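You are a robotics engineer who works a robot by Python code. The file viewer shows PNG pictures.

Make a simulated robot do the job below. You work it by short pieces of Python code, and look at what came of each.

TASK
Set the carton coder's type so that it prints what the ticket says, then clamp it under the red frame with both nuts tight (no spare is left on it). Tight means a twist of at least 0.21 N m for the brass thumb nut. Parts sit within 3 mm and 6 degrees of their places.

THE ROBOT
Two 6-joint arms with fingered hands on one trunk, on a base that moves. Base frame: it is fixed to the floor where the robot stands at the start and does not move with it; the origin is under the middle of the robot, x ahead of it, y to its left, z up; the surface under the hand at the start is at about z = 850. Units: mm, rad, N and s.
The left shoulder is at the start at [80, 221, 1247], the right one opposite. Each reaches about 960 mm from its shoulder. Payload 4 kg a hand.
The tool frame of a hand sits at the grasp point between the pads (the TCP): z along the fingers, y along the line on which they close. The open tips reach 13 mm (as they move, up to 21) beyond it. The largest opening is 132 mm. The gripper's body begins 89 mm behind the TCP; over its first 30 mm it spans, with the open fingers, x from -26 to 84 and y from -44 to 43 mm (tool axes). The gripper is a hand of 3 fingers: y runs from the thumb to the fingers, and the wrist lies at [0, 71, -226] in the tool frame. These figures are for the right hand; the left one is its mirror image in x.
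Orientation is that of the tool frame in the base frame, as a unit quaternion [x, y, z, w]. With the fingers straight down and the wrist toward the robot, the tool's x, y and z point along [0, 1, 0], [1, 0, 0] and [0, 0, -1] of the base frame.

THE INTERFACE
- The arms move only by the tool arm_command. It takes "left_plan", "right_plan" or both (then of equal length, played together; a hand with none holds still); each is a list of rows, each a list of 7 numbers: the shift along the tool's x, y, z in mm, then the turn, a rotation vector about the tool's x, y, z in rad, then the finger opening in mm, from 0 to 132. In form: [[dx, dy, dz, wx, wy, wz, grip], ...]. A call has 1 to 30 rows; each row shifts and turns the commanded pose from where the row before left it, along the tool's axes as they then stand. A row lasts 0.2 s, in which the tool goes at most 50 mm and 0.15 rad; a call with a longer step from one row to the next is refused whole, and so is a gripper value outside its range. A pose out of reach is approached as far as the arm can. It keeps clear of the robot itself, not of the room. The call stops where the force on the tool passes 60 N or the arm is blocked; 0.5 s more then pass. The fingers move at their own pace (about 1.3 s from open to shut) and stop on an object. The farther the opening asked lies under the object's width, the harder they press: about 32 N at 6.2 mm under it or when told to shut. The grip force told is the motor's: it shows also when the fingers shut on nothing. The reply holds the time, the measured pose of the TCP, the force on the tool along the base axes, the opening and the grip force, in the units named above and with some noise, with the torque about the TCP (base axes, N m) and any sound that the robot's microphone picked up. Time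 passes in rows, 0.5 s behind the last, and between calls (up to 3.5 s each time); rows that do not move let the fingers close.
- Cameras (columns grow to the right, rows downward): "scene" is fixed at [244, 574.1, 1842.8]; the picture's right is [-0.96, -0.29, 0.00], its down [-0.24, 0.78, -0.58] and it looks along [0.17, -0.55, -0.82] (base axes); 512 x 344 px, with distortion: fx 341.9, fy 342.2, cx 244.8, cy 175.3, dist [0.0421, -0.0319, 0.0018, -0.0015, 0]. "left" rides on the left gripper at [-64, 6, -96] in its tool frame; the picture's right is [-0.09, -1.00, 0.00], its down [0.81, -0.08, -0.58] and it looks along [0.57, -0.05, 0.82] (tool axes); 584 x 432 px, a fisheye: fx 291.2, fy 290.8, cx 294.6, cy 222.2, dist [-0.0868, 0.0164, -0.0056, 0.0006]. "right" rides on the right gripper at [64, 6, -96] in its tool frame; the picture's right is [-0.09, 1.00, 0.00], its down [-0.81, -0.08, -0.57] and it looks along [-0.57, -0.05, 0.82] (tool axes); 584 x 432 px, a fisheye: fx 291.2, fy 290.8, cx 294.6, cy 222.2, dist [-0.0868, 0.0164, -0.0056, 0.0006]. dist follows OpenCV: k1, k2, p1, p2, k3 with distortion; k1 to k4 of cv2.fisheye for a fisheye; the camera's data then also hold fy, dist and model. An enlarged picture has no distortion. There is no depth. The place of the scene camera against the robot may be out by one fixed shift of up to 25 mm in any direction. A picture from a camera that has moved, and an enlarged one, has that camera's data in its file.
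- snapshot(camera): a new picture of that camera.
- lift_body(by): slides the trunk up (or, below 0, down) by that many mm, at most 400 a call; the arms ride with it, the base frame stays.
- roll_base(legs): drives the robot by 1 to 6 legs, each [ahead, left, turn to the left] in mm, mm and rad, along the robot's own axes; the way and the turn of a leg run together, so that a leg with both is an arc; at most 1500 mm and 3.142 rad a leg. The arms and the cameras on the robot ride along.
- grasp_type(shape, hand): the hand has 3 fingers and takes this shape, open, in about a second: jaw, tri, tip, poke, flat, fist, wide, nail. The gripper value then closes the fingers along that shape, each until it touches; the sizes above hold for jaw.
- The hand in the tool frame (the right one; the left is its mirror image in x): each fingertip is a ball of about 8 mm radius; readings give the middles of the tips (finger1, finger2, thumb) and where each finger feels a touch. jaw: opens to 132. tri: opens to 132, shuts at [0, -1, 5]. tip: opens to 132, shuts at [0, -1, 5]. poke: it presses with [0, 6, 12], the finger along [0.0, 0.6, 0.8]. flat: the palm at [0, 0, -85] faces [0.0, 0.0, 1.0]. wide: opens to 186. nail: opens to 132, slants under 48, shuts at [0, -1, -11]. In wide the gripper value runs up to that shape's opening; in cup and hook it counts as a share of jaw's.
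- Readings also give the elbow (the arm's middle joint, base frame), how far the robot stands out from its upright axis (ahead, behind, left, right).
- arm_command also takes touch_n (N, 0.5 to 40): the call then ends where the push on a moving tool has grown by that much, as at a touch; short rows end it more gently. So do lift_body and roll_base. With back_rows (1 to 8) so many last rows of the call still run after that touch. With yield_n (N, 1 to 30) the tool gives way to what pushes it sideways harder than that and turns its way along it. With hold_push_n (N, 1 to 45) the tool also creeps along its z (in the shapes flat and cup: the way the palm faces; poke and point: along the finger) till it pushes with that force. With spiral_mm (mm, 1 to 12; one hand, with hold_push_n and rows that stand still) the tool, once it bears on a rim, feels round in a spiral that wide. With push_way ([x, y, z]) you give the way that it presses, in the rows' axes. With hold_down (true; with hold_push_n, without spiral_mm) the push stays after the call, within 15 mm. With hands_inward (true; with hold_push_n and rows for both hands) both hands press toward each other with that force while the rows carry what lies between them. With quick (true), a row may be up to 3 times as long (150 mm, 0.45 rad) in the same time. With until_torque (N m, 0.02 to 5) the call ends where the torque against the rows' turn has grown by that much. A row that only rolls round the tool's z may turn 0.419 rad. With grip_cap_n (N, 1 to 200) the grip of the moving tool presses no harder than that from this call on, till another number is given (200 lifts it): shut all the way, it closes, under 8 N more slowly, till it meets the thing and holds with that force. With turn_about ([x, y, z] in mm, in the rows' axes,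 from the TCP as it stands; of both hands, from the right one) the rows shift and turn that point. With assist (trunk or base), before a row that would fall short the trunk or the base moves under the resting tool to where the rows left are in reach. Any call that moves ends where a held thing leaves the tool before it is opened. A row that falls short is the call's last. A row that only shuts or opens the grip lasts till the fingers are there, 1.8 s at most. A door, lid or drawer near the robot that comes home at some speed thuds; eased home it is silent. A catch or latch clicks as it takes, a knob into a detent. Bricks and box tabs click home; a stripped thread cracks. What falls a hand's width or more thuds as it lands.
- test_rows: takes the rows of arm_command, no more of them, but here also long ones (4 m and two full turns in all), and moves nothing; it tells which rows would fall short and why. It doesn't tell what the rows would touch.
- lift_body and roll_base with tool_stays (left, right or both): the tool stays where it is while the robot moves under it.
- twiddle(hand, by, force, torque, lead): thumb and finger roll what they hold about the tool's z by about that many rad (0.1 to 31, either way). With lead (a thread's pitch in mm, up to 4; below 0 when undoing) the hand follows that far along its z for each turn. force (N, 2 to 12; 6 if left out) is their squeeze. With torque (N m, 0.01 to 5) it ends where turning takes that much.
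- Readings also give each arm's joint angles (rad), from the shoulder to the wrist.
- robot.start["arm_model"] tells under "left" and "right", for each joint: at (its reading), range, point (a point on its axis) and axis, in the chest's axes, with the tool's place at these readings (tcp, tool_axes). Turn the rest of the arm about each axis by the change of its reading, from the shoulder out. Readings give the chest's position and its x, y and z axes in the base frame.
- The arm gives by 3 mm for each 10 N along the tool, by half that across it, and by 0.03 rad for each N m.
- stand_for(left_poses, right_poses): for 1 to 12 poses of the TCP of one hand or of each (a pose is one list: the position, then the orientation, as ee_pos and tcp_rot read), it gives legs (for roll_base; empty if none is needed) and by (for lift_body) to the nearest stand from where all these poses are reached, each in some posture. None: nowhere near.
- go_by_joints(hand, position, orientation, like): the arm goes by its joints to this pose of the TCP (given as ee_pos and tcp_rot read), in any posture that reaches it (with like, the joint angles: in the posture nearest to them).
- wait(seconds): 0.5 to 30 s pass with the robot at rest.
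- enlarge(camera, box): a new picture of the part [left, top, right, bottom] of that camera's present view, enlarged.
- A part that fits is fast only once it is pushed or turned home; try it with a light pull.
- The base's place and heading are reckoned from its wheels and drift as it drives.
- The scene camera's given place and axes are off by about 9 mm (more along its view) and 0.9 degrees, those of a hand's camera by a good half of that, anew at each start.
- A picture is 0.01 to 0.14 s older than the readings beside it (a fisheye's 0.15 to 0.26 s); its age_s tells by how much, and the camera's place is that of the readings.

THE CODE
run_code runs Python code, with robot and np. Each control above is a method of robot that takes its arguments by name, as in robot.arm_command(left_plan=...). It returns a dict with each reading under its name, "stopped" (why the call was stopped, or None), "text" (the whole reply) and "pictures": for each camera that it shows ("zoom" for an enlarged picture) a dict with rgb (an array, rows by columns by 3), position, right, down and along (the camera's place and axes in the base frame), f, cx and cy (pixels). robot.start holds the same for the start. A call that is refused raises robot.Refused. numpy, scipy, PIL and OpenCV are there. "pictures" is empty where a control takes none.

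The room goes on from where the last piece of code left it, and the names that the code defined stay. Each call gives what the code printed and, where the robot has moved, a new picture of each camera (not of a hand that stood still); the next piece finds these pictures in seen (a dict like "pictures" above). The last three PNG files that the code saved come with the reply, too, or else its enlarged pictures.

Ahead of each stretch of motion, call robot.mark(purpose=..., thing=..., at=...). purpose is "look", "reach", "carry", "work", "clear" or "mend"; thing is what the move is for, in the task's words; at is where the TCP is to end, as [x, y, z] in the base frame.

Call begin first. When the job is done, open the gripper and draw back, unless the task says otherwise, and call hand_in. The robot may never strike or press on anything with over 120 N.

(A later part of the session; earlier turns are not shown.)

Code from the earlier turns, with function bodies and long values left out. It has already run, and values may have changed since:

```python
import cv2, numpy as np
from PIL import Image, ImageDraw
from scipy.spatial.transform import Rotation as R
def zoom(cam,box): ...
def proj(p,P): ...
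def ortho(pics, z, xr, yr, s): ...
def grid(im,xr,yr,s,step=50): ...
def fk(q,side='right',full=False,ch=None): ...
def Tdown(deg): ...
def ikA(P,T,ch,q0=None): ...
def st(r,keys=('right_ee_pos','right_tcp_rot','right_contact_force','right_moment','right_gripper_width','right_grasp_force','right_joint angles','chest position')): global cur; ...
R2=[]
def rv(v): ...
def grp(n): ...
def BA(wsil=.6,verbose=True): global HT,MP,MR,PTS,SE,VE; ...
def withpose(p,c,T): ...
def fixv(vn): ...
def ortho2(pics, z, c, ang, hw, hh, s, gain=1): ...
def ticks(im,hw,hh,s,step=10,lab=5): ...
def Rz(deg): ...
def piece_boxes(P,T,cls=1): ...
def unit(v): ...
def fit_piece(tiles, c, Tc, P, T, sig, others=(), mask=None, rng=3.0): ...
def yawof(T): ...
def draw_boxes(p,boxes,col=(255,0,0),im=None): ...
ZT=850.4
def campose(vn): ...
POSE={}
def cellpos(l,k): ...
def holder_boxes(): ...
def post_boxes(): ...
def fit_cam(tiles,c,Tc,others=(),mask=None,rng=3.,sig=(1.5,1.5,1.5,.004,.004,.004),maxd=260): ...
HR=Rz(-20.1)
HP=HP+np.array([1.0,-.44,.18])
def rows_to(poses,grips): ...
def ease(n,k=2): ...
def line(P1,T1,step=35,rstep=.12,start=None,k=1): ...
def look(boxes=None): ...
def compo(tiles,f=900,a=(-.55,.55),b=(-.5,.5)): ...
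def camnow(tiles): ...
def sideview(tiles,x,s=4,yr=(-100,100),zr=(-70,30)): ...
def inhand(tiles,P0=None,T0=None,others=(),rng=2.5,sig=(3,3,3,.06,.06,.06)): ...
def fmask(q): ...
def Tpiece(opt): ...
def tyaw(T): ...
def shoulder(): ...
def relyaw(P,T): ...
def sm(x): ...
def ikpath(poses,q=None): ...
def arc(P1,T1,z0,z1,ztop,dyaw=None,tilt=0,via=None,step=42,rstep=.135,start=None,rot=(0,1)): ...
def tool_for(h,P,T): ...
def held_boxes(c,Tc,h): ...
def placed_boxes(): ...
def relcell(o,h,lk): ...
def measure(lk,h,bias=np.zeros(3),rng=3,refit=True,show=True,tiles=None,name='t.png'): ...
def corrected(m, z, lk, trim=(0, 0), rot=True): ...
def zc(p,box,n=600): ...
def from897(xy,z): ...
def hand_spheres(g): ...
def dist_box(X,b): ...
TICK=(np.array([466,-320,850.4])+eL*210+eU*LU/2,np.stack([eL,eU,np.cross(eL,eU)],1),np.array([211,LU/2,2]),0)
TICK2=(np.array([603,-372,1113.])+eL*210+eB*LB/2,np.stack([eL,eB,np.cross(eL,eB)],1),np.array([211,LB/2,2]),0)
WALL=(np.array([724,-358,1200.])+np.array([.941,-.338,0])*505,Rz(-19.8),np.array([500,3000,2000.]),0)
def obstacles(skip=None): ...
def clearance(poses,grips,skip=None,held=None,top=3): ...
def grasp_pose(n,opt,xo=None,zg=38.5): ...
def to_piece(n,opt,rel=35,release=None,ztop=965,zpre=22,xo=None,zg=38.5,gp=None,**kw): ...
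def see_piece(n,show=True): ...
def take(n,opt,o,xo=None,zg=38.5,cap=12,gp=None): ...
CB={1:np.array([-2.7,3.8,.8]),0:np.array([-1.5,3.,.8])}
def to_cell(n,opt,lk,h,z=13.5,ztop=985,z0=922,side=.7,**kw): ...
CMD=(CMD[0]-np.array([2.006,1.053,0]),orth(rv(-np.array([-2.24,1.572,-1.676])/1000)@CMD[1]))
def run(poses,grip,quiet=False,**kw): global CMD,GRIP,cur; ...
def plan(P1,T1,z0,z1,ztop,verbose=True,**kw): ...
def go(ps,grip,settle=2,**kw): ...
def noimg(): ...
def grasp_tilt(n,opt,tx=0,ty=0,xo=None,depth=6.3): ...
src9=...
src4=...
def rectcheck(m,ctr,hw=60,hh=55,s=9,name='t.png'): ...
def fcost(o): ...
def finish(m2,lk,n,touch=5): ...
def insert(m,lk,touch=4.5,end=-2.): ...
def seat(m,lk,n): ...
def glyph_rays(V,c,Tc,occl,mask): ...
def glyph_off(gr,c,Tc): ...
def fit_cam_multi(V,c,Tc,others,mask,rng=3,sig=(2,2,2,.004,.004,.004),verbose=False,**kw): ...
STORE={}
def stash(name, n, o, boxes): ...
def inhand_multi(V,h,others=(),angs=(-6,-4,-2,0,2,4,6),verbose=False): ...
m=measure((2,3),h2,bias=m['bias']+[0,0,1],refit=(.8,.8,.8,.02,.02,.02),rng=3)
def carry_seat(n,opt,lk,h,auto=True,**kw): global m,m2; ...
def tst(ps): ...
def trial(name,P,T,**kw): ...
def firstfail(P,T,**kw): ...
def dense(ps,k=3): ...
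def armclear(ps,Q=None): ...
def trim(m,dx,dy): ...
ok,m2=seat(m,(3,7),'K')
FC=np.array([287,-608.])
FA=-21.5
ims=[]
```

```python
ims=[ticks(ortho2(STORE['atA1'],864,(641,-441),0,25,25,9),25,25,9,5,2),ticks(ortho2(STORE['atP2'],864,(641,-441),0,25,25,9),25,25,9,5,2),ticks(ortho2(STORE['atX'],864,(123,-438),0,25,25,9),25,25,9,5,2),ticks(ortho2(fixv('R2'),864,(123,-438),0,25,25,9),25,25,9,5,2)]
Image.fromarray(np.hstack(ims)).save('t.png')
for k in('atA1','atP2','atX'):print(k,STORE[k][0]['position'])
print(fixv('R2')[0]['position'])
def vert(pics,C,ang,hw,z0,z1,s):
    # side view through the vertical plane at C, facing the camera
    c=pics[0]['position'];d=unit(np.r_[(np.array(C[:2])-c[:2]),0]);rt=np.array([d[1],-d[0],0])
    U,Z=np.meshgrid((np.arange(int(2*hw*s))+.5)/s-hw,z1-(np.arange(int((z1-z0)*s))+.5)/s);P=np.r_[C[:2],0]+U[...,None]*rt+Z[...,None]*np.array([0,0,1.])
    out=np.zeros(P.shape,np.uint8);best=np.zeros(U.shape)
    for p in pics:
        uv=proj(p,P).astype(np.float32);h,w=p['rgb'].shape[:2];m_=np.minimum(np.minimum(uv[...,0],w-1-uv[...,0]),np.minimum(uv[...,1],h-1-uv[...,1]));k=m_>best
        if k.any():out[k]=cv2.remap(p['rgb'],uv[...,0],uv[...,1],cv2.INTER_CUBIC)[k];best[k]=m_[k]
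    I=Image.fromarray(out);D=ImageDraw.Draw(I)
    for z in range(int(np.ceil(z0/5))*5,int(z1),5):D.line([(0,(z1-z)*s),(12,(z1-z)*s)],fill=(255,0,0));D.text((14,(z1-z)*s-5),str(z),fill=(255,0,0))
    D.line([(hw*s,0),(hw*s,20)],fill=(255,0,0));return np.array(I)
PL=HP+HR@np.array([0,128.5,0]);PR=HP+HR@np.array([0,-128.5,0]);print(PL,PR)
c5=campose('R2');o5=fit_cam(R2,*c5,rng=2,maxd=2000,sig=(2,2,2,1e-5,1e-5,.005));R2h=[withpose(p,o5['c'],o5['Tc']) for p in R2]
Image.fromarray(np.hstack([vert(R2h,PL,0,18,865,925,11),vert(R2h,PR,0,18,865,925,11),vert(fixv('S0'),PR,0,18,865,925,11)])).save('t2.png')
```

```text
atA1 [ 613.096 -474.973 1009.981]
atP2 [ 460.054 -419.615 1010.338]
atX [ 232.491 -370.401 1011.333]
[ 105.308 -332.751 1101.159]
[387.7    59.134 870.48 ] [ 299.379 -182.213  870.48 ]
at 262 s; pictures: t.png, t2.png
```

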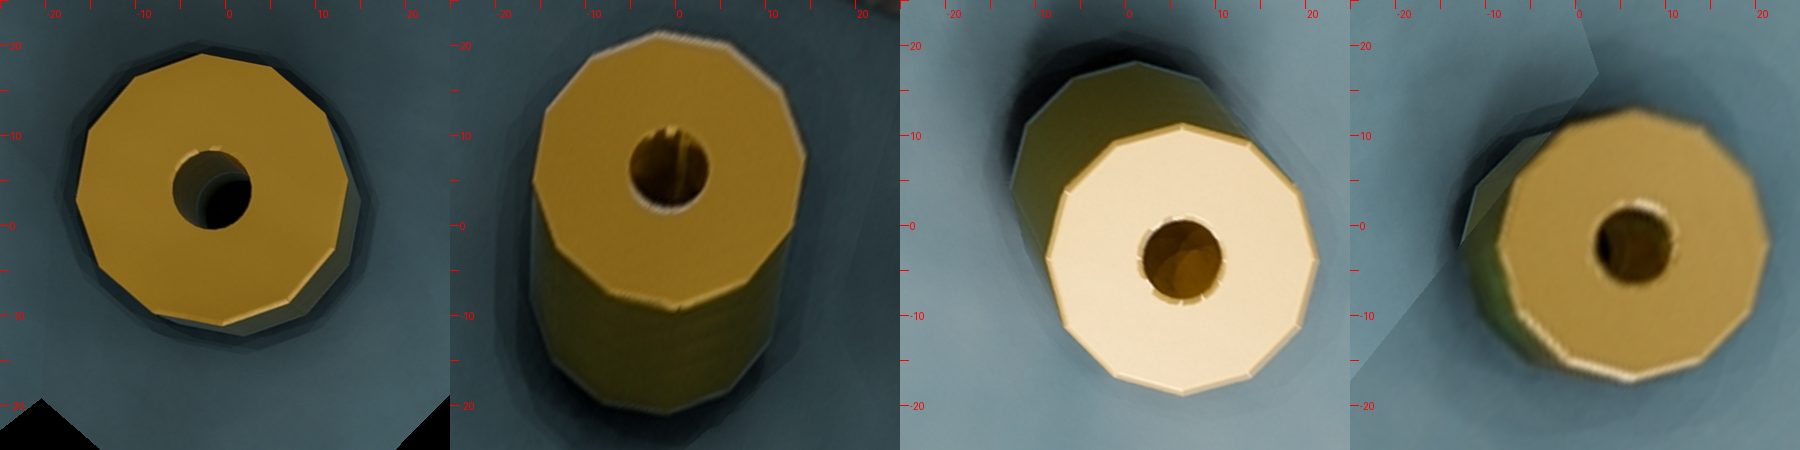

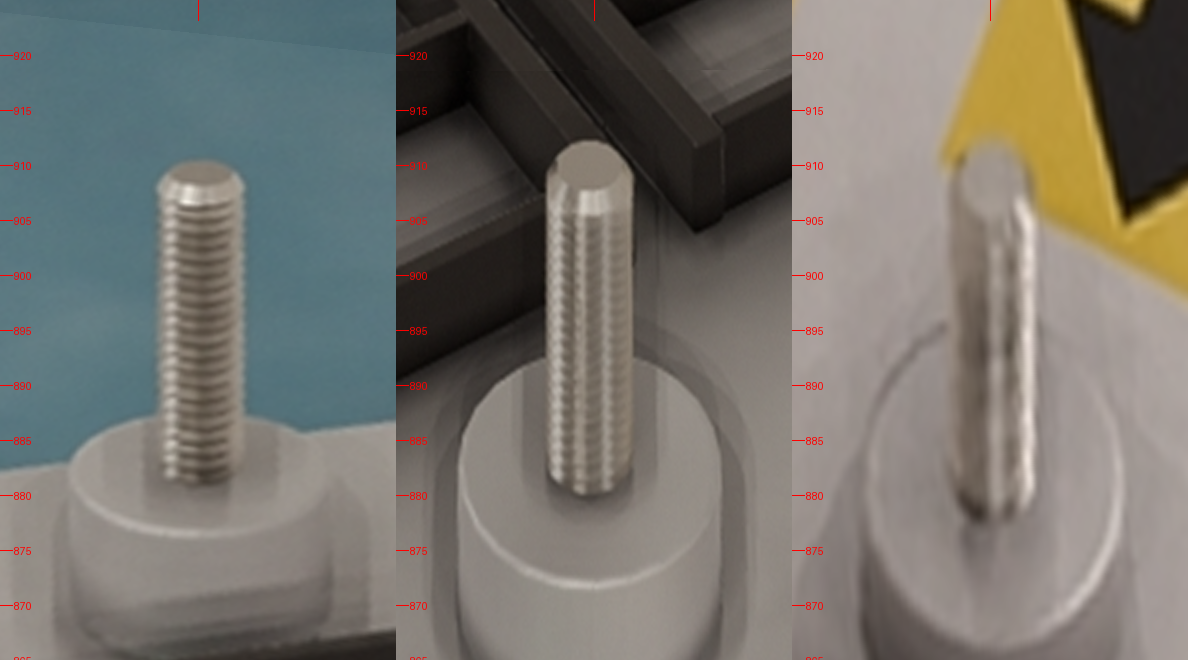

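```python
NUTS={'n1':np.array([120,-445.]),'n2':np.array([646,-439.])}
CH=np.array(cur['chest position']);res=[]
for yaw in range(-180,180,10):
    for tx in(-10,0,10,20):
        for ty in(-30,-20,-10,0,10,20,30):
            T=Tdown(yaw)@rv([np.radians(tx),0,0])@rv([0,np.radians(ty),0]);P=np.r_[NUTS['n2'],858.5]-T@np.array([0,-1,4.5])
            S=hand_spheres(42);X=P+S[:,:3]@T.T;cl={n:round(float(min((dist_box(X,b)-S[:,3]).min() for b in bs)),1) for n,bs in(('tk',[TICK,TICK2]),('wall',[WALL]))}
            if min(cl.values())>3:
                q,mg=ikA(P,T,CH);res.append((yaw,tx,ty,cl,round(float(mg),2)))
for r_ in sorted(res,key=lambda a:np.hypot(a[1],a[2])-min(a[3].values())*.3)[:28]:print(r_)
im=ortho2(STORE['atC'],850.4,(650,-490),-19.8,70,50,6);Image.fromarray(ticks(im,70,50,6)).save('t.png');print(np.array([.941,-.338])@[650,-490],STORE['atC'][0]['position'])
```

```text
(-160, 20, 10, {'tk': 16.7, 'wall': 16.5}, 0.41)
(-170, 20, 0, {'tk': 31.3, 'wall': 8.6}, 0.37)
(-180, 20, 0, {'tk': 24.9, 'wall': 5.9}, 0.43)
(120, 0, -20, {'tk': 5.9, 'wall': 7.7}, 0.38)
(170, 20, 0, {'tk': 14.8, 'wall': 4.3}, 0.11)
(-170, 20, 10, {'tk': 11.7, 'wall': 12.7}, 0.45)
(-150, 20, 10, {'tk': 21.8, 'wall': 8.6}, 0.33)
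(130, 10, -20, {'tk': 13.1, 'wall': 7.3}, 0.44)
(-130, 10, 20, {'tk': 6.2, 'wall': 7.9}, 0.33)
(150, 20, -10, {'tk': 12.4, 'wall': 5.6}, 0.45)
(-180, 20, 10, {'tk': 4.5, 'wall': 8.6}, 0.2)
(-120, 10, 20, {'tk': 3.6, 'wall': 6.7}, 0.2)
(160, 20, -10, {'tk': 28.3, 'wall': 3.5}, -0.51)
(-140, 20, 20, {'tk': 14.4, 'wall': 20.9}, 0.35)
(-130, 20, 20, {'tk': 12.1, 'wall': 15.6}, 0.21)
(140, 20, -20, {'tk': 18.6, 'wall': 11.0}, 0.45)
(-120, 20, 20, {'tk': 8.1, 'wall': 10.7}, -9.0)
(-150, 20, 20, {'tk': 8.0, 'wall': 26.4}, 0.42)
(150, 20, -20, {'tk': 23.5, 'wall': 6.4}, 0.43)
(-70, 0, 30, {'tk': 16.5, 'wall': 10.3}, -9.0)
(-110, 20, 20, {'tk': 3.9, 'wall': 6.2}, -9.0)
(-80, 0, 30, {'tk': 9.4, 'wall': 16.7}, -9.0)
(120, 0, -30, {'tk': 9.4, 'wall': 12.8}, 0.43)
(130, 10, -30, {'tk': 14.6, 'wall': 10.8}, 0.44)
(-60, 0, 30, {'tk': 17.5, 'wall': 4.7}, -9.0)
(130, 0, -30, {'tk': 14.9, 'wall': 3.5}, 0.38)
(120, 10, -30, {'tk': 8.9, 'wall': 19.2}, 0.46)
(120, -10, -30, {'tk': 10.2, 'wall': 7.7}, 0.33)
777.27 [ 533.828 -526.645 1006.264]
at 262 s; pictures: t.png
```

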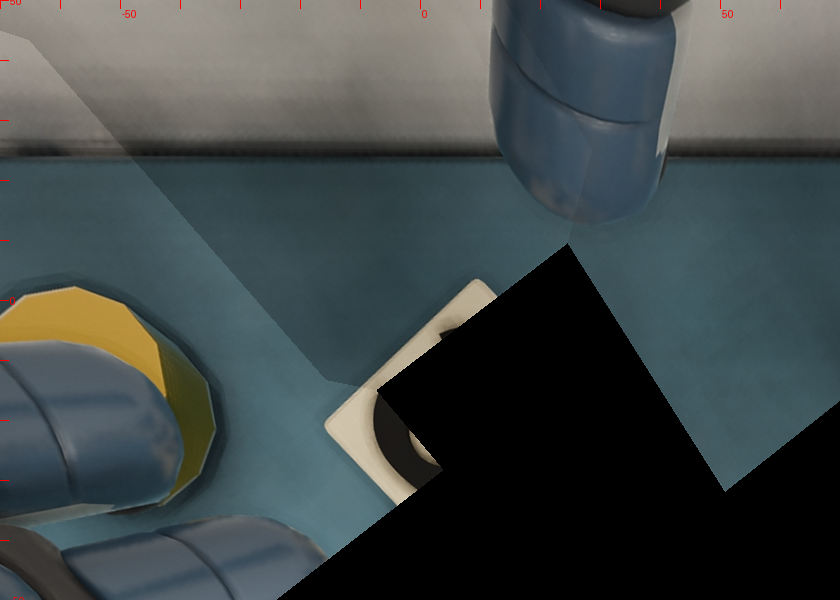

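```python
FP=np.r_[FC+Rz(FA)[:2,:2]@[5.5,-21.7],858.4];print(FP)
def elb(q,ch):return fk(q,full=True,ch=ch)[2][3]-ch
def tilt_at(P,yaw,tx):return Tdown(yaw)@rv([np.radians(tx),0,0])
for sh in((-100,0),(-120,0),(-120,-30),(-140,-10),(-100,-50)):
    ch=CH+[sh[0],sh[1],0];s=f'{sh}: '
    L=[('2b',*grasp_tilt('2b',0,tx=-6,xo=0)),('4/1',*grasp_tilt('4',1,tx=0,xo=0)),('4/1t',*grasp_tilt('4',1,tx=-4,xo=0)),('c31',cellpos(3,1)+[0,0,38],tilt_at(0,-20,-6)),('c32',cellpos(3,2)+[0,0,38],Tdown(160)),('fr',FP+[0,0,15],Tdown(68.5)),('frP',HP+[0,0,55],Tdown(160)),('n1/70',np.r_[NUTS['n1'],863],Tdown(70)),('n1/100',np.r_[NUTS['n1'],863],Tdown(100)),('PR',PR+[0,0,35],Tdown(160)),('PL',PL+[0,0,35],Tdown(160))]
    for n,P,T in L:
        out=[ikA(P+[0,0,z],T,ch) for z in(0,40)];s+=f"{n} {min(o_[1] for o_ in out):.2f}/{max(elb(o_[0],ch)[1] for o_ in out):.0f} | "
    print(s)
```

```text
[ 284.164 -630.206  858.4  ]
(-100, 0): 2b -0.08/-182 | 4/1 -0.13/-277 | 4/1t -0.08/-263 | c31 0.04/-197 | c32 0.67/-212 | fr 0.66/-265 | frP 0.69/-163 | n1/70 0.55/-181 | n1/100 0.56/-164 | PR 0.81/-234 | PL 0.30/-43 | 
(-120, 0): 2b -0.10/-192 | 4/1 -0.14/-284 | 4/1t -0.10/-269 | c31 0.03/-189 | c32 0.69/-202 | fr 0.66/-273 | frP 0.71/-154 | n1/70 0.51/-189 | n1/100 0.61/-176 | PR 0.84/-225 | PL 0.14/-28 | 
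(-120, -30): 2b -0.10/-177 | 4/1 -0.16/-258 | 4/1t -0.11/-244 | c31 0.07/-177 | c32 0.66/-184 | fr 0.61/-260 | frP 0.70/-135 | n1/70 0.42/-208 | n1/100 0.59/-204 | PR 0.80/-215 | PL -9.00/24 | 
(-140, -10): 2b -0.11/-198 | 4/1 -0.16/-282 | 4/1t -0.11/-268 | c31 0.04/-178 | c32 0.71/-187 | fr 0.64/-275 | frP 0.74/-140 | n1/70 0.46/-200 | n1/100 0.65/-192 | PR 0.84/-213 | PL -9.00/-20 | 
(-100, -50): 2b -0.08/-156 | 4/1 -0.16/-234 | 4/1t -0.11/-220 | c31 0.10/-176 | c32 0.62/-180 | fr 0.59/-245 | frP 0.66/-130 | n1/70 0.38/-222 | n1/100 0.54/-226 | PR 0.75/-217 | PL -9.00/32 |
at 262 s; pictures: none, as the robot has not moved
```

```python
for sh in((-100,0),(-100,20),(-120,20),(-120,40),(-140,40)):
    ch=CH+[sh[0],sh[1],0];s=f'{sh}: '
    L=[('2b-6',*grasp_tilt('2b',0,tx=-6,xo=0)),('2b-7,-4',*grasp_tilt('2b',0,tx=-7,ty=-4,xo=0)),('4/-3',*grasp_tilt('4',1,tx=-3,xo=0)),('4/-3,-8',*grasp_tilt('4',1,tx=-3,ty=-8,xo=0)),('4/0',*grasp_tilt('4',0,tx=-6,xo=0)),('c31',cellpos(3,1)+[0,0,38],tilt_at(0,-20,-6)),('n1/60',np.r_[NUTS['n1'],863],Tdown(60))]
    for n,P,T in L:
        out=[ikA(P+[0,0,z],T,ch) for z in(0,22)];e=elb(out[1][0],ch);s+=f"{n} {out[0][1]:.2f},{out[1][1]:.2f}/{e[0]:.0f},{e[1]:.0f} | "
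    print(s)
```

```text
(-100, 0): 2b-6 0.03,-0.03/51,-184 | 2b-7,-4 0.06,-0.00/43,-178 | 4/-3 0.02,-0.04/96,-270 | 4/-3,-8 0.04,-0.02/93,-256 | 4/0 0.52,0.52/67,-182 | c31 0.14,0.08/116,-198 | n1/60 0.52,0.47/-50,-184 | 
(-100, 20): 2b-6 0.04,-0.02/61,-197 | 2b-7,-4 0.07,0.00/54,-189 | 4/-3 0.04,-0.03/101,-288 | 4/-3,-8 0.06,-0.01/100,-273 | 4/0 0.50,0.50/72,-201 | c31 0.12,0.06/109,-205 | n1/60 0.57,0.53/-40,-174 | 
(-120, 20): 2b-6 0.02,-0.04/66,-207 | 2b-7,-4 0.05,-0.01/60,-200 | 4/-3 0.03,-0.04/108,-294 | 4/-3,-8 0.05,-0.02/107,-280 | 4/0 0.56,0.56/72,-205 | c31 0.12,0.06/126,-197 | n1/60 0.54,0.49/-26,-184 | 
(-120, 40): 2b-6 0.03,-0.03/76,-220 | 2b-7,-4 0.06,-0.00/70,-212 | 4/-3 0.05,-0.02/114,-313 | 4/-3,-8 0.07,0.00/114,-298 | 4/0 0.55,0.55/77,-224 | c31 0.10,0.03/119,-203 | n1/60 0.59,0.54/-16,-179 | 
(-140, 40): 2b-6 0.02,-0.04/82,-229 | 2b-7,-4 0.05,-0.02/77,-222 | 4/-3 0.05,-0.02/121,-319 | 4/-3,-8 0.06,-0.01/122,-305 | 4/0 0.54,0.52/79,-229 | c31 0.10,0.03/137,-197 | n1/60 0.55,0.51/-2,-188 |
at 262 s; pictures: none, as the robot has not moved
```

```python
src4=src4.replace("np.radians(tilt)*np.sin(np.pi*w)","np.radians(tilt)*(np.sin(np.pi*w) if tpow is None else max(0,np.sin(np.pi*u))**tpow)").replace("ztop2=None):","ztop2=None,tpow=None):");exec(src4);exec(src9)
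PB=np.array([0.,1.5,0.]);SH=np.array([-110,20.,0])
gph=grasp_tilt('2b',0,tx=-14,ty=-4,xo=0,depth=7.5);Ph=gph[0]+[0,0,26]-PB-SH
ps,mg=plan(Ph,gph[1],928,916,965,ztop2=950,via=np.array([40,0.]),tpow=1);g=[31,31]+[42]*(len(ps)-2)
print(clearance(dense(ps)[5:],42));t=tst(ps);print(t)
if mg>.02 and 'every' in t:
    robot.mark(purpose='clear',thing='type K',at=(CMD[0]+[0,0,25]).tolist());run([CMD],31,quiet=True)
    robot.mark(purpose='reach',thing='type 2',at=gph[0].tolist());r=go(ps,g,settle=0)
    r0=r;r=robot.roll_base(legs=[[-110,20,0]]);st(r,('right_ee_pos','right_tcp_rot','robot x, y, heading','chest position'));print(r0['robot x, y, heading'])
noimg()
```

```text
rows 18 dyaw -13 tilt 12 margin 0.11 at 17 max dq 0.21
[('posts', 9.9), ('C', 13.0), ('K', 13.1)]
right hand would fall short: row 14, 15, 16, 17, 18 (row 14: the arm would meet the robot's body; short by 37.0 mm and 0.035 rad; another posture of the arm reaches the last pose; with assist the robot looks for a place from which
at 262 s; pictures: scene
```

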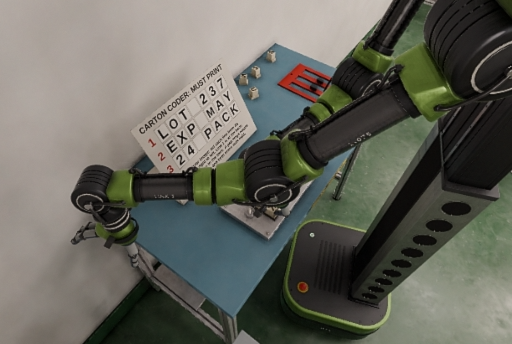

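```python
for sh in((-110,20),(-130,40),(-130,60),(-150,60)):
    ch=CH+[sh[0],sh[1],0];s=f'{sh}: '
    for tx,ty,z in((-7,-3,0),(-8,0,0),(-11,0,24),(-13,0,24),(-14,3,24),(-20,0,50)):
        P,T=grasp_tilt('2b',0,tx=tx,ty=ty,xo=0,depth=7.5);q,mg=ikA(P+[0,0,z],T,ch);e=elb(q,ch);s+=f"{tx},{ty},{z}: {mg:.2f}/{e[0]:.0f},{e[1]:.0f} | "
    for y in(40,60,80):
        q,mg=ikA(np.r_[NUTS['n1'],885],Tdown(y),ch);e=elb(q,ch);s+=f"n1 {y}: {mg:.2f}/{e[0]:.0f},{e[1]:.0f} | "
    q,mg=ikA(PR+[0,0,30],Tdown(160),ch);s+=f'PR {mg:.2f}';q,mg=ikA(HP+[0,0,50],Tdown(160),ch);s+=f' frP {mg:.2f}'
    print(s)
```

```text
(-110, 20): -7,-3,0: 0.06/61,-200 | -8,0,0: 0.06/62,-199 | -11,0,24: 0.05/53,-185 | -13,0,24: 0.08/50,-179 | -14,3,24: 0.08/52,-179 | -20,0,50: 0.13/38,-152 | n1 40: 0.30/-12,-184 | n1 60: 0.51/-33,-179 | n1 80: 0.67/-53,-171 | PR 0.92 frP 0.82
(-130, 40): -7,-3,0: 0.05/77,-222 | -8,0,0: 0.06/77,-222 | -11,0,24: 0.04/68,-208 | -13,0,24: 0.07/64,-202 | -14,3,24: 0.07/65,-203 | -20,0,50: 0.12/49,-176 | n1 40: 0.31/12,-191 | n1 60: 0.52/-9,-184 | n1 80: 0.74/-29,-174 | PR 0.84 frP 0.87
(-130, 60): -7,-3,0: 0.06/86,-236 | -8,0,0: 0.07/86,-237 | -11,0,24: 0.04/77,-222 | -13,0,24: 0.07/73,-216 | -14,3,24: 0.08/74,-217 | -20,0,50: 0.12/59,-190 | n1 40: 0.35/22,-191 | n1 60: 0.56/1,-181 | n1 80: 0.76/-18,-169 | PR 0.78 frP 0.88
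(-150, 60): -7,-3,0: 0.05/94,-245 | -8,0,0: 0.06/93,-245 | -11,0,24: 0.03/83,-231 | -13,0,24: 0.06/79,-225 | -14,3,24: 0.07/79,-226 | -20,0,50: 0.10/63,-199 | n1 40: 0.32/36,-200 | n1 60: 0.53/15,-191 | n1 80: 0.78/-5,-180 | PR 0.76 frP 0.91
at 262 s; pictures: none, as the robot has not moved
```

```python
SH=np.array([-135,50.,0])
gph=grasp_tilt('2b',0,tx=-12.5,ty=-1,xo=0,depth=7.5);gpg=grasp_tilt('2b',0,tx=-7,ty=-2,xo=0,depth=7.5);Ph=gph[0]+[0,0,25]-PB-SH
ps,mg=plan(Ph,gph[1],930,915,972,ztop2=945,via=np.array([45,0.]),tpow=1,tilts=(6,9,12));g=[31,31]+[42]*(len(ps)-2)
print(clearance(dense(ps)[5:],42),[np.round(elb(q[:7],CH)[:2]).tolist() for q in ikpath(ps)[-7:]]);t=tst(ps+[(gpg[0]-SH,gpg[1])]);print(t)
for y in(30,50):
    p2,_=plan(np.r_[NUTS['n1'],880]-SH,Tdown(y),930,890,965,ztop2=930,verbose=False);print('n1',y,tst(p2))
if mg>.02 and 'every' in t:
    robot.mark(purpose='clear',thing='type K',at=(CMD[0]+[0,0,25]).tolist());run([CMD],31,quiet=True)
    robot.mark(purpose='reach',thing='type 2',at=gph[0].tolist());r=go(ps,g,settle=0)
    r0=r;r=robot.roll_base(legs=[[-135,50,0]]);st(r,('right_ee_pos','right_tcp_rot','robot x, y, heading','chest position'));print(r0['robot x, y, heading'])
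noimg()
```

```text
rows 18 dyaw -13 tilt 9 margin 0.06 at 17 max dq 0.19
[('posts', 12.5), ('K', 15.3), ('C', 15.4)] [[-33.0, -194.0], [-27.0, -177.0], [-12.0, -165.0], [9.0, -162.0], [34.0, -173.0], [60.0, -198.0], [70.0, -212.0]]
every row is in reach
n1 30 every row is in reach
n1 50 every row is in reach
t 268.1 stop: None pos [ 236.6 -595.4  912. ] off [ 3.656  0.731 -0.509] rot [ 1.  2. -1.] F [0.2, -1.3, -0.1] w 42.8 g 0.1
t 275.2 stopped: None {'ee_pos': [97.7, -545.0, 912.3], 'tcp_rot': [0.873, 0.476, 0.044, 0.099], 'robot x, y, heading': [-142.5, -61.1, -0.005], 'chest position': [-141.0, -59.5, 1580.4]}
[-9.7, -114.4, -0.004]
at 275 s; pictures: scene, right, left
```

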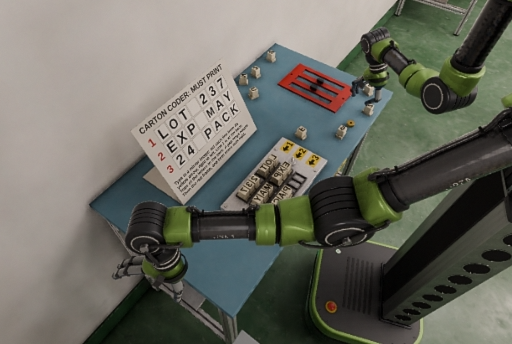

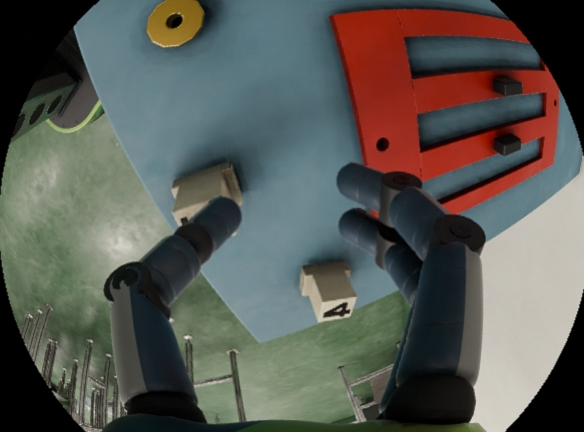

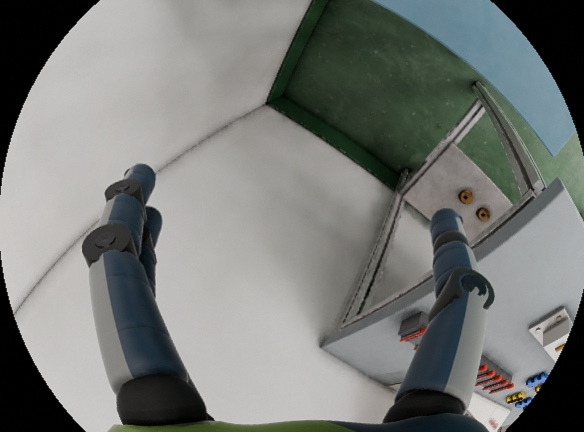

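```python
print(r['text'][-600:])
r=robot.wait(seconds=.5);st(r,('right_ee_pos','right_tcp_rot','robot x, y, heading','chest position','right_contact_force'))
V=look([[x,y,x+110,y+110] for x in(130,215,300,390,474) for y in(0,90,180,240)]);c,Tc=camnow(V);pp=[withpose(p,c,Tc) for p in V]
xr=(0,330);yr=(-740,-400)
Image.fromarray(np.hstack([np.array(grid(ortho(pp,z,xr,yr,2.2),xr,yr,2.2)) for z in(860,891)])).save('t.png')
print(POSE['2b']['P'],POSE['4']['P'],NUTS['n1'],FP+Rz(FA)@[-128.5,0,0])
```

```text
.476, 0.044, 0.099]
right_contact_force: [0.4, -0.6, -0.4]
right_moment: [0.01, -0.01, 0.01]
right_gripper_width: 42.8
right_grasp_force: 0.1
right_shape: tri
right_fingertips: [[12.2, 29.0, 6.0], [-12.2, 29.1, 4.9], [-0.4, -30.1, 3.9]]
right_joint angles: [0.979, -0.134, 0.0, 1.649, -0.213, -1.948, -0.438]
right_elbow: [-69.8, -272.2, 1203.8]
trunk travel left (down, up): [-834.0, 6.0]
robot x, y, heading: [-142.5, -61.1, -0.005]
stands out: [769.0, 290.0, 465.0, 553.0]
chest position: [-141.0, -59.5, 1580.4]
chest axes: [[1.0, -0.0029, -0.0018], [0.0029, 1.0, -0.0004], [0.0018, 0.0004, 1.0]]
t 275.7 stopped: None {'ee_pos': [98.2, -545.3, 912.0], 'tcp_rot': [0.873, 0.476, 0.044, 0.099], 'robot x, y, heading': [-142.4, -61.1, -0.005], 'chest position': [-141.2, -60.6, 1582.5], 'contact_force': [0.2, 0.0, 0.4]}
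[  97.9   -544.696  850.4  ] [  71.1 -651.3  850.4] [ 120. -445.] [ 164.606 -583.11   858.4  ]
at 276 s; pictures: scene, t.png
```

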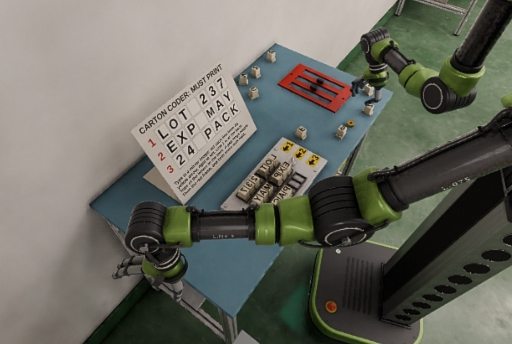

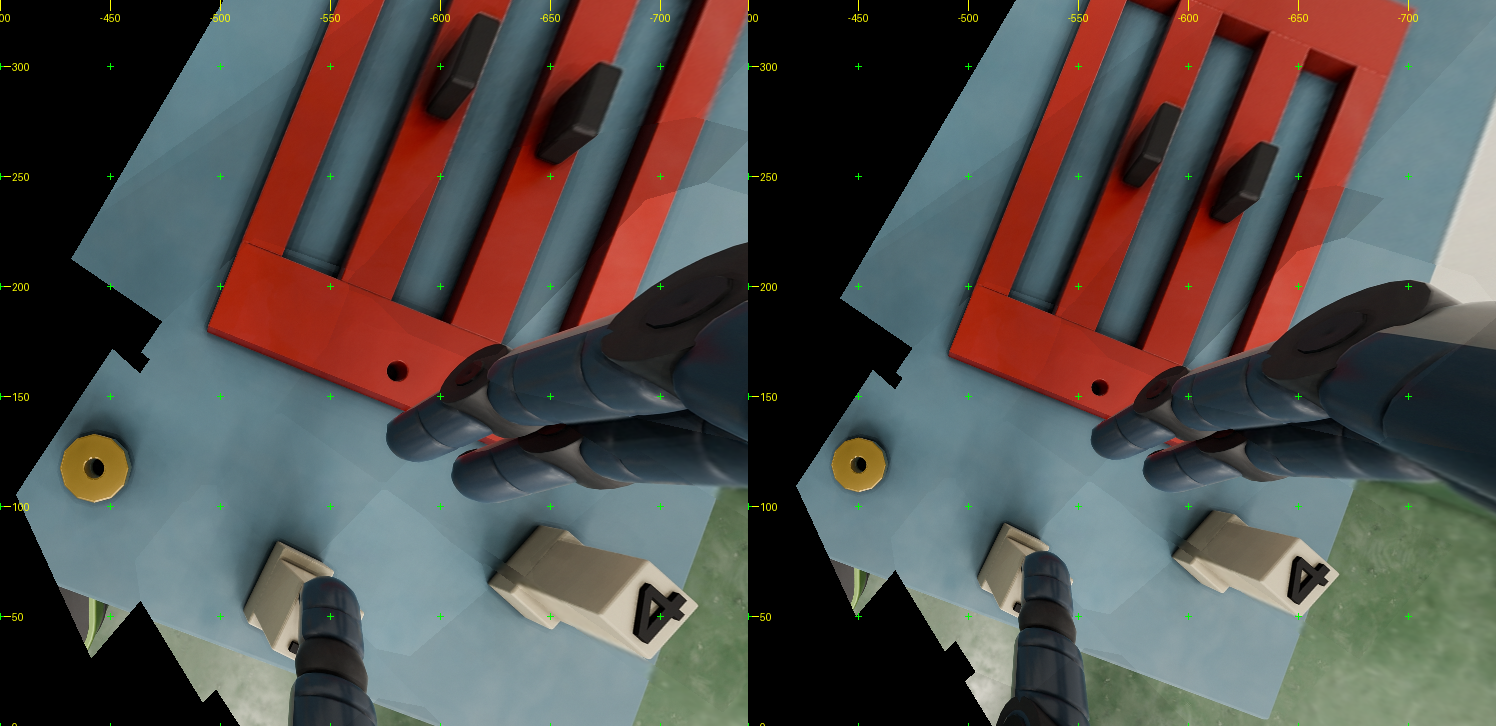

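```python
CH=np.array(cur['chest position']);CA=np.array(cur['chest axes']).T
V=look([[160,145,260,250],[280,240,375,335],[130,0,220,60]]);c,Tc=camnow(V)
o4=fit_piece(V,c,Tc,POSE['4']['P']+[-2,2,0],POSE['4']['T'],[4,4,3,2e-3,2e-3,.06],mask=fmask,rng=4);print('4',o4['P']-POSE['4']['P'],yawof(o4['T']),o4['inl'],o4['rms'])
best=None
for yaw in(-36,-28,-20):
    for P0 in((60,-532),(63,-530),(58,-529)):
        q=fit_piece(V,c,Tc,[*P0,o4['P'][2]],Rz(yaw),[5,5,1,.05,.05,.15],mask=fmask,rng=4)
        if q:
            q=fit_piece(V,c,Tc,q['P'],q['T'],[5,5,1,.05,.05,.15],mask=fmask,rng=1.5)
            if q and(best is None or fcost(q)<fcost(best)):best=q
q=best;print(q['P'],R.from_matrix(q['T']).as_euler('ZYX',degrees=True),q['n'],q['inl'],q['rms'],q['sd'])
Tt=Tc@MR.T;Pt=c-Tt@MP;print('tool',Pt,'thumb',Pt+Tt@np.array(cur['right_fingertips'][2]),'fingers',Pt+Tt@np.array(cur['right_fingertips'][0]))
p=withpose(V[0],c,Tc);im=draw_boxes(p,piece_boxes(q['P'],q['T']));z=zoom('scene',[350,75,400,125])
Image.fromarray(np.hstack([im,np.array(Image.fromarray(z['rgb']).resize((int(z['rgb'].shape[1]*im.shape[0]/z['rgb'].shape[0]),im.shape[0])))])).save('t.png')
```

```text
4 [-3.614  0.4    1.145] 138.17865313322605 1.0 0.01788968752529812
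[  59.508 -531.477  850.853] [-25.98   -0.045  -0.054] 170 1.0 0.0181090511618818 [0.269 0.166 0.369 0.005 0.008 0.004]
tool [  98.883 -545.397  912.166] thumb [  74.545 -530.412  901.943] fingers [ 130.384 -551.186  912.261]
at 276 s; pictures: t.png
```

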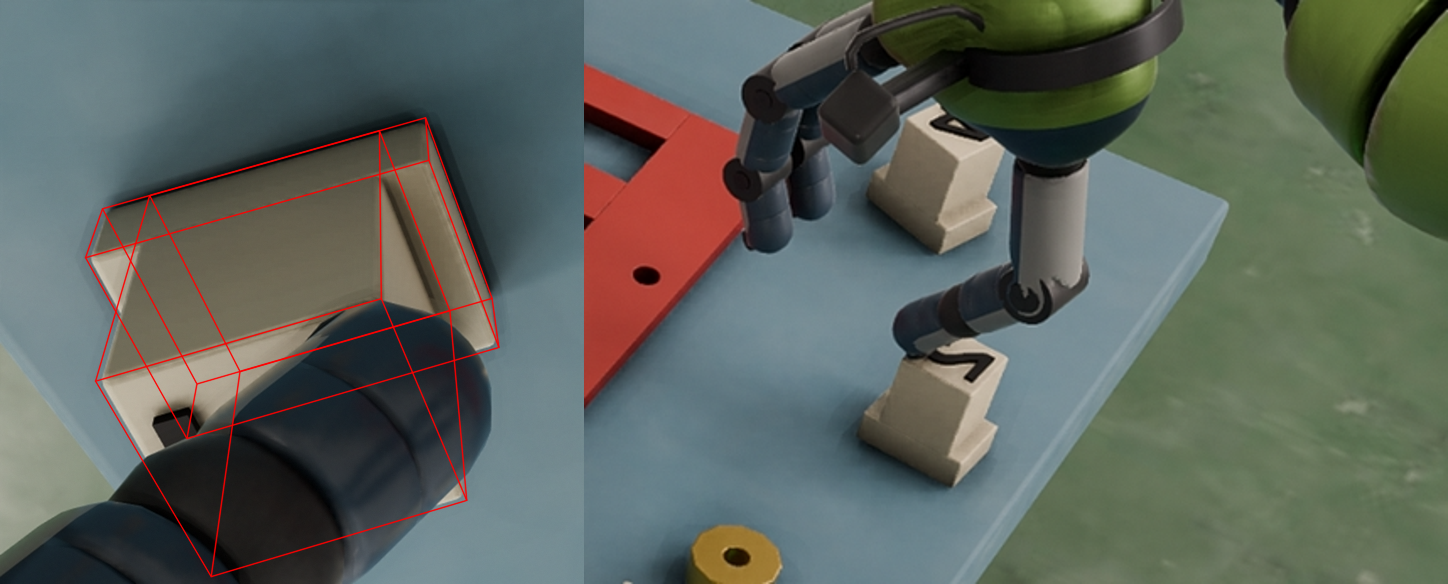

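```python
CMD=(CMD[0]+SH,CMD[1]);print(CMD[0],Pt)
PB=np.r_[(Pt-CMD[0])[:2],0]
POSE['2b']=dict(P=np.r_[q['P'][:2],ZT],T=Rz(yawof(q['T'])));POSE['4']=dict(P=np.r_[o4['P'][:2],ZT],T=Rz(yawof(o4['T'])))
for txh,tyh in((-14,0),(-14,4),(-12,4)):
    gph=grasp_tilt('2b',0,tx=txh,ty=tyh,xo=0,depth=7.5);gpg=grasp_tilt('2b',0,tx=-7,ty=0,xo=0,depth=7.5)
    A=(CMD[0]+[0,0,10],CMD[1]);B=(gph[0]+[0,0,35]-PB,gph[1]);C=(gph[0]+[0,0,20]-PB,gph[1]);D=(gpg[0]-PB,gpg[1])
    ps=[A,((A[0]+B[0])/2+[0,0,2],B[1]),B,C,D];Q=ikpath(ps);print(txh,tyh,np.round(Q[:,7],2),[np.round(elb(q_[:7],CH)[:2]).tolist() for q_ in Q],tst(ps))
noimg()
```

```text
[  97.944 -546.131  912.509] [  98.883 -545.397  912.166]
-14 0 [0.03 0.09 0.11 0.15 0.1 ] [[69.0, -210.0], [58.0, -191.0], [53.0, -177.0], [54.0, -179.0], [66.0, -205.0]] every row is in reach
-14 4 [0.03 0.06 0.08 0.13 0.1 ] [[69.0, -210.0], [64.0, -199.0], [59.0, -185.0], [60.0, -187.0], [66.0, -205.0]] every row is in reach
-12 4 [0.03 0.03 0.05 0.1  0.1 ] [[69.0, -210.0], [67.0, -205.0], [61.0, -191.0], [62.0, -193.0], [66.0, -205.0]] every row is in reach
at 276 s; pictures: scene
```

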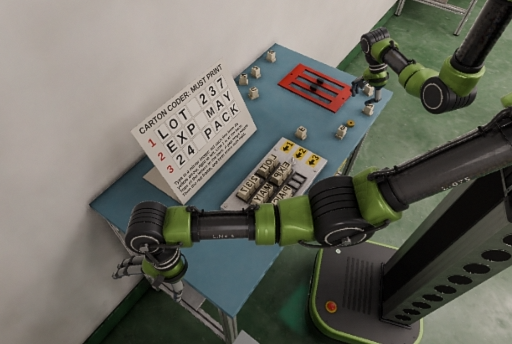

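```python
gph=grasp_tilt('2b',0,tx=-13,ty=2,xo=0,depth=7.5)
A0=(CMD[0]+[0,0,5],CMD[1]);A=(CMD[0]+[0,0,11],CMD[1]);B=(gph[0]+[0,0,36]-PB,gph[1]);C=(gph[0]+[0,0,24]-PB,gph[1])
ps=[A0,A,(A[0]*.7+B[0]*.3+[0,0,1],B[1]),(A[0]*.3+B[0]*.7+[0,0,1],B[1]),B,((B[0]+C[0])/2,B[1]),C];print(np.round(ikpath(ps)[:,7],2),tst(ps))
robot.mark(purpose='mend',thing='type 2',at=gph[0].tolist())
r=go(ps,42,settle=3);o=see_piece('2b')
```

```text
[0.05 0.03 0.05 0.07 0.08 0.09 0.11] every row is in reach
t 277.8 stop: None pos [  59.4 -531.3  910.9] off [ 0.933  1.036 -0.607] rot [-1.  5. -1.] F [-0.4, -0.6, 0.8] w 42.8 g 0.2
2b seen [0.675 0.788 0.276] dyaw -0.1 n 266 inl 1.00 rms 0.041
at 278 s; pictures: scene, right, p.png
```

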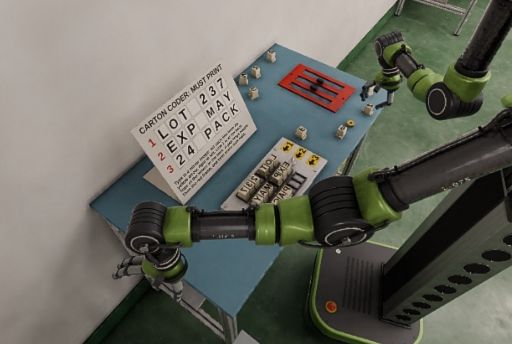

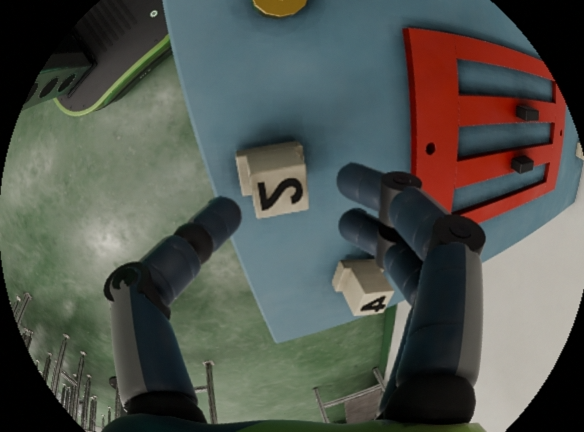

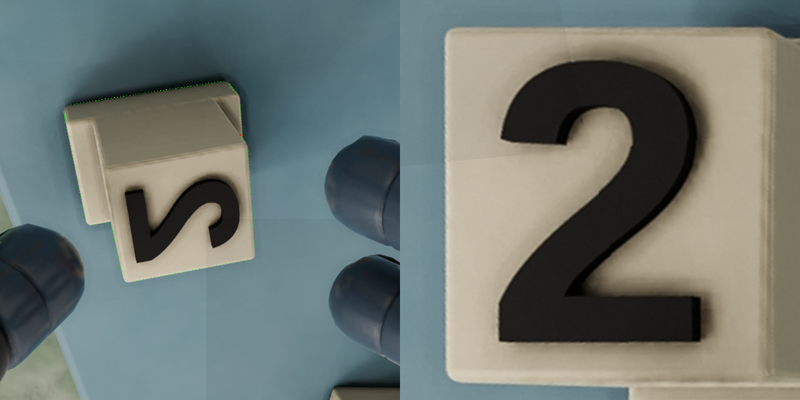

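```python
robot.mark(purpose='reach',thing='type 2',at=gpg[0].tolist())
gp=grasp_tilt('2b',0,tx=-6.5,xo=0,depth=6.8)
h=take('2b',0,o,gp=gp,cap=13)
CB[0]=np.array([-2.,1.,0.]);Pp,Tp=tool_for(h,cellpos(3,1)+[0,0,17],HR);cands=[]
for c1 in((60,-20),(120,-30)):
    for via in((40,-40),(70,-60)):
        for tl in(15,22):
            kw=dict(c1=np.array(c1,float),via=np.array(via,float),tpow=.8,tilts=(tl,),ztop2=965)
            ps,mg=plan(Pp-CB[0],Tp,905,940,965,verbose=False,slow=1.8,**kw);cl=clearance(dense(ps)[3:],25,skip='2b',held=h);t=tst(ps);print(c1,via,tl,len(ps),round(mg,2),cl,t[:70])
noimg()
```

```text
t 280.5 stop: None pos [  60.8 -530.9  888.8] off [ 1.12   0.736 -0.084] rot [-1.  2.  0.] F [0.7, 0.5, -0.6] w 25.0 g 13.0
[[11.9, 19.6, 5.2], [-12.0, 19.8, 6.0], [-0.4, -18.7, 3.6]] [[12.3, 14.8, 3.8], [-11.3, 14.1, 3.5], [-0.1, -13.0, 3.3]]
in hand [ 0.527 -3.031 37.285] [ 0.356  0.147 -0.345] n 188 inl 1.00 rms 0.021
(60, -20) (40, -40) 15 16 0.03 [('posts', 12.5), ('E', 13.6), ('X', 14.9)] every row is in reach
(60, -20) (40, -40) 22 16 0.03 [('posts', 10.5), ('E', 13.6), ('X', 14.9)] every row is in reach
(60, -20) (70, -60) 15 17 0.03 [('posts', 8.2), ('E', 12.5), ('X', 14.9)] every row is in reach
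(60, -20) (70, -60) 22 17 0.03 [('posts', 6.1), ('E', 12.9), ('X', 14.9)] every row is in reach
(120, -30) (40, -40) 15 16 0.03 [('posts', 4.6), ('E', 10.1), ('X', 14.9)] every row is in reach
(120, -30) (40, -40) 22 17 0.03 [('posts', 5.4), ('E', 11.2), ('X', 14.9)] every row is in reach
(120, -30) (70, -60) 15 17 0.03 [('posts', -0.0), ('E', 9.0), ('X', 14.9)] every row is in reach
(120, -30) (70, -60) 22 17 0.03 [('posts', 3.0), ('E', 10.0), ('X', 14.9)] every row is in reach
at 280 s; pictures: scene, right
```

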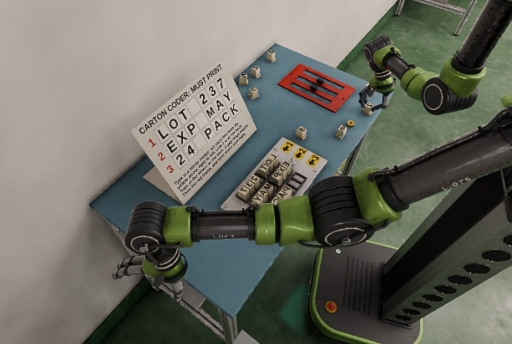

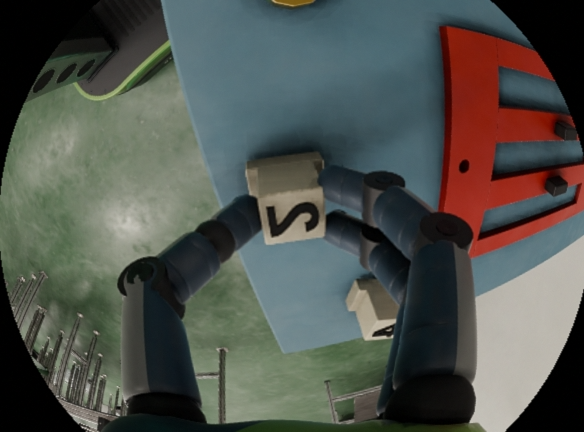

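```python
_obs=obstacles;EXTRA={'frame':[(FP-[0,0,4],Rz(FA),np.array([144,91,4.]),0),(FP+[0,0,7],Rz(FA),np.array([17,34,8.]),0)],'nut1':[(np.r_[NUTS['n1'],856.4],np.eye(3),np.array([17,17,6.]),0)],'nut2':[(np.r_[NUTS['n2'],856.4],np.eye(3),np.array([16,16,6.]),0)]}
def obstacles(skip=None):
    O=_obs(skip);O.update({k:v for k,v in EXTRA.items() if k!=skip});return O
kw=dict(c1=np.array([55,-15.]),via=np.array([35,-35.]),tpow=.8,tilts=(15,),ztop2=968)
ps,mg=plan(Pp-CB[0],Tp,905,940,968,verbose=False,slow=1.8,**kw);print(clearance(dense(ps)[3:],25,skip='2b',held=h,top=6))
r=to_cell('2b',0,(3,1),h,z=17,side=0,z0=905,z1=940,ztop=968,**kw)
if r:m=measure((3,1),h,bias=CB[0],refit=(.8,.8,.8,.02,.02,.02),rng=5)
else:noimg()
```

```text
[('posts', 14.5), ('E', 14.6), ('X', 14.9), ('P2', 31.1), ('5', 31.8), ('nut1', 37.7)]
rows 16 dyaw 6 tilt 15 margin 0.03 at 14 max dq 0.15
clear [('E', 16.4), ('X', 16.6), ('posts', 18.6)]
every row is in reach
ticket 213.7 wall 420.0 {'ticket': 272.5, 'wall': 412.8}
t 284.1 stop: None pos [ 265.6 -122.3  924.5] off [ 1.053  0.495 -0.365] rot [ 1.  1. -3.] F [0.4, 0.3, -1.3] w 24.4 g 14.2
glyphs {'L': [0.7, -0.0], 'O': [0.2, -0.1], 'T': [0.7, -0.1], 'X': [0.1, 0.1], 'P2': [0.6, 0.1]} turn in hand [ 0.023 -0.101  0.042] holder fit n 443 inl 0.91 rms 0.107 sd [0.204 0.409 0.145] | hand [ 0.363 -3.295 37.903] n 187 inl 0.99 | REL [ 1.639  2.167 17.826] [-0.022 -0.077  0.168] bias [0.44  2.534 1.468]
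at 284 s; pictures: scene, right, t.png
```

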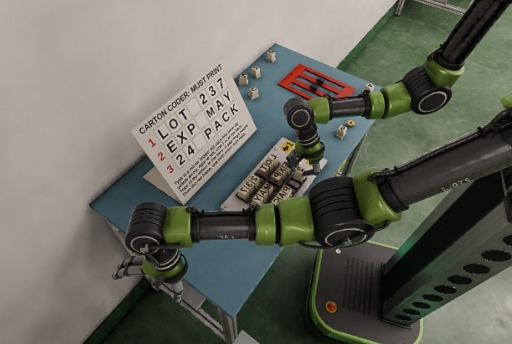

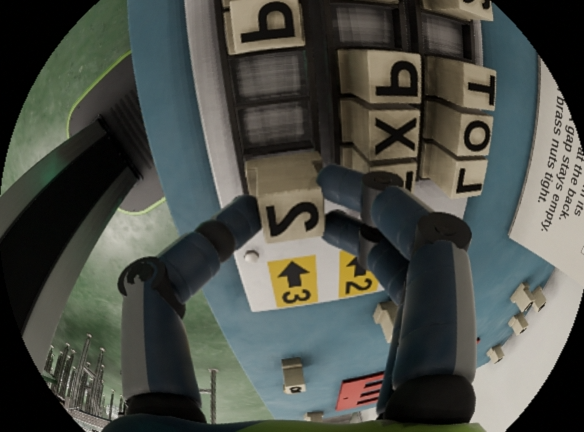

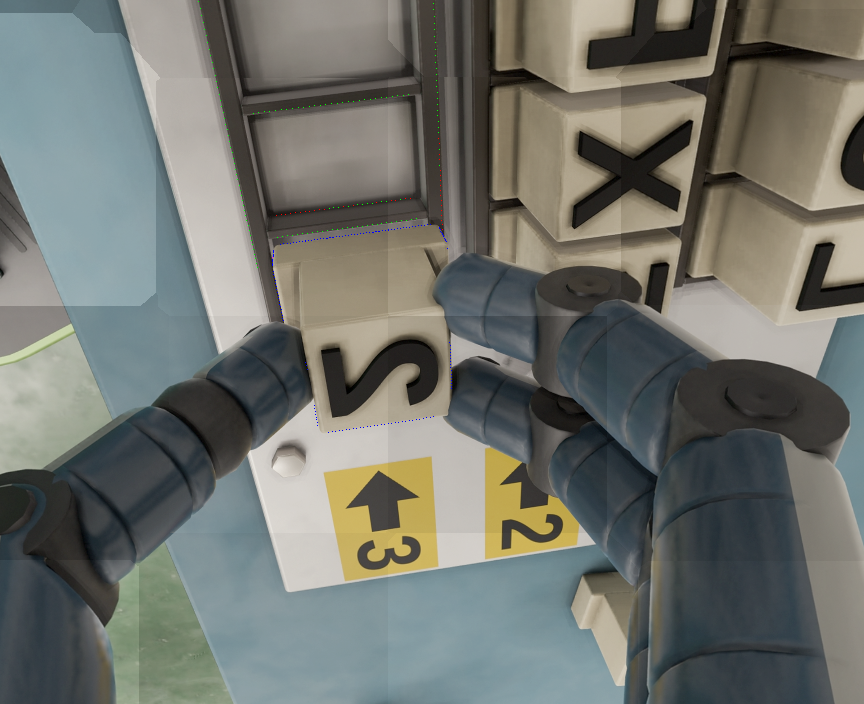

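```python
trim(m,-.15,.05);CB[0]=np.r_[m['bias'][:2],.5]
ok,m2=seat(m,(3,1),'2b')
CH=np.array(cur['chest position'])
ims=[ortho2(fixv('R0'),891,[71.1,-651.3],138.6,15,15,12)[:,::-1]];Image.fromarray(np.hstack(ims)).save('p.png')
```

```text
t 286.1 stop: stopped in row 6 (right hand): touch pos [ 264.  -122.9  908.4] off [1.612 1.465 3.194] rot [ 1.  1. -3.] F [-0.4, -1.5, 1.3] w 25.2 g 12.4
glyphs {'T': [0.8, 0.1], 'X': [0.1, 0.1], 'P2': [0.6, 0.4]} turn in hand [-0.159 -0.392 -0.221] holder fit n 404 inl 0.74 rms 0.108 sd [0.215 0.382 0.153] | hand [-0.365 -3.449 37.957] n 80 inl 1.00 | REL [-0.236 -0.375 -0.731] [-0.576 -0.146  0.28 ] bias [ 0.442  3.062 -0.553]
SEATED 2b
at 286 s; pictures: scene, right, t.png, p.png
```

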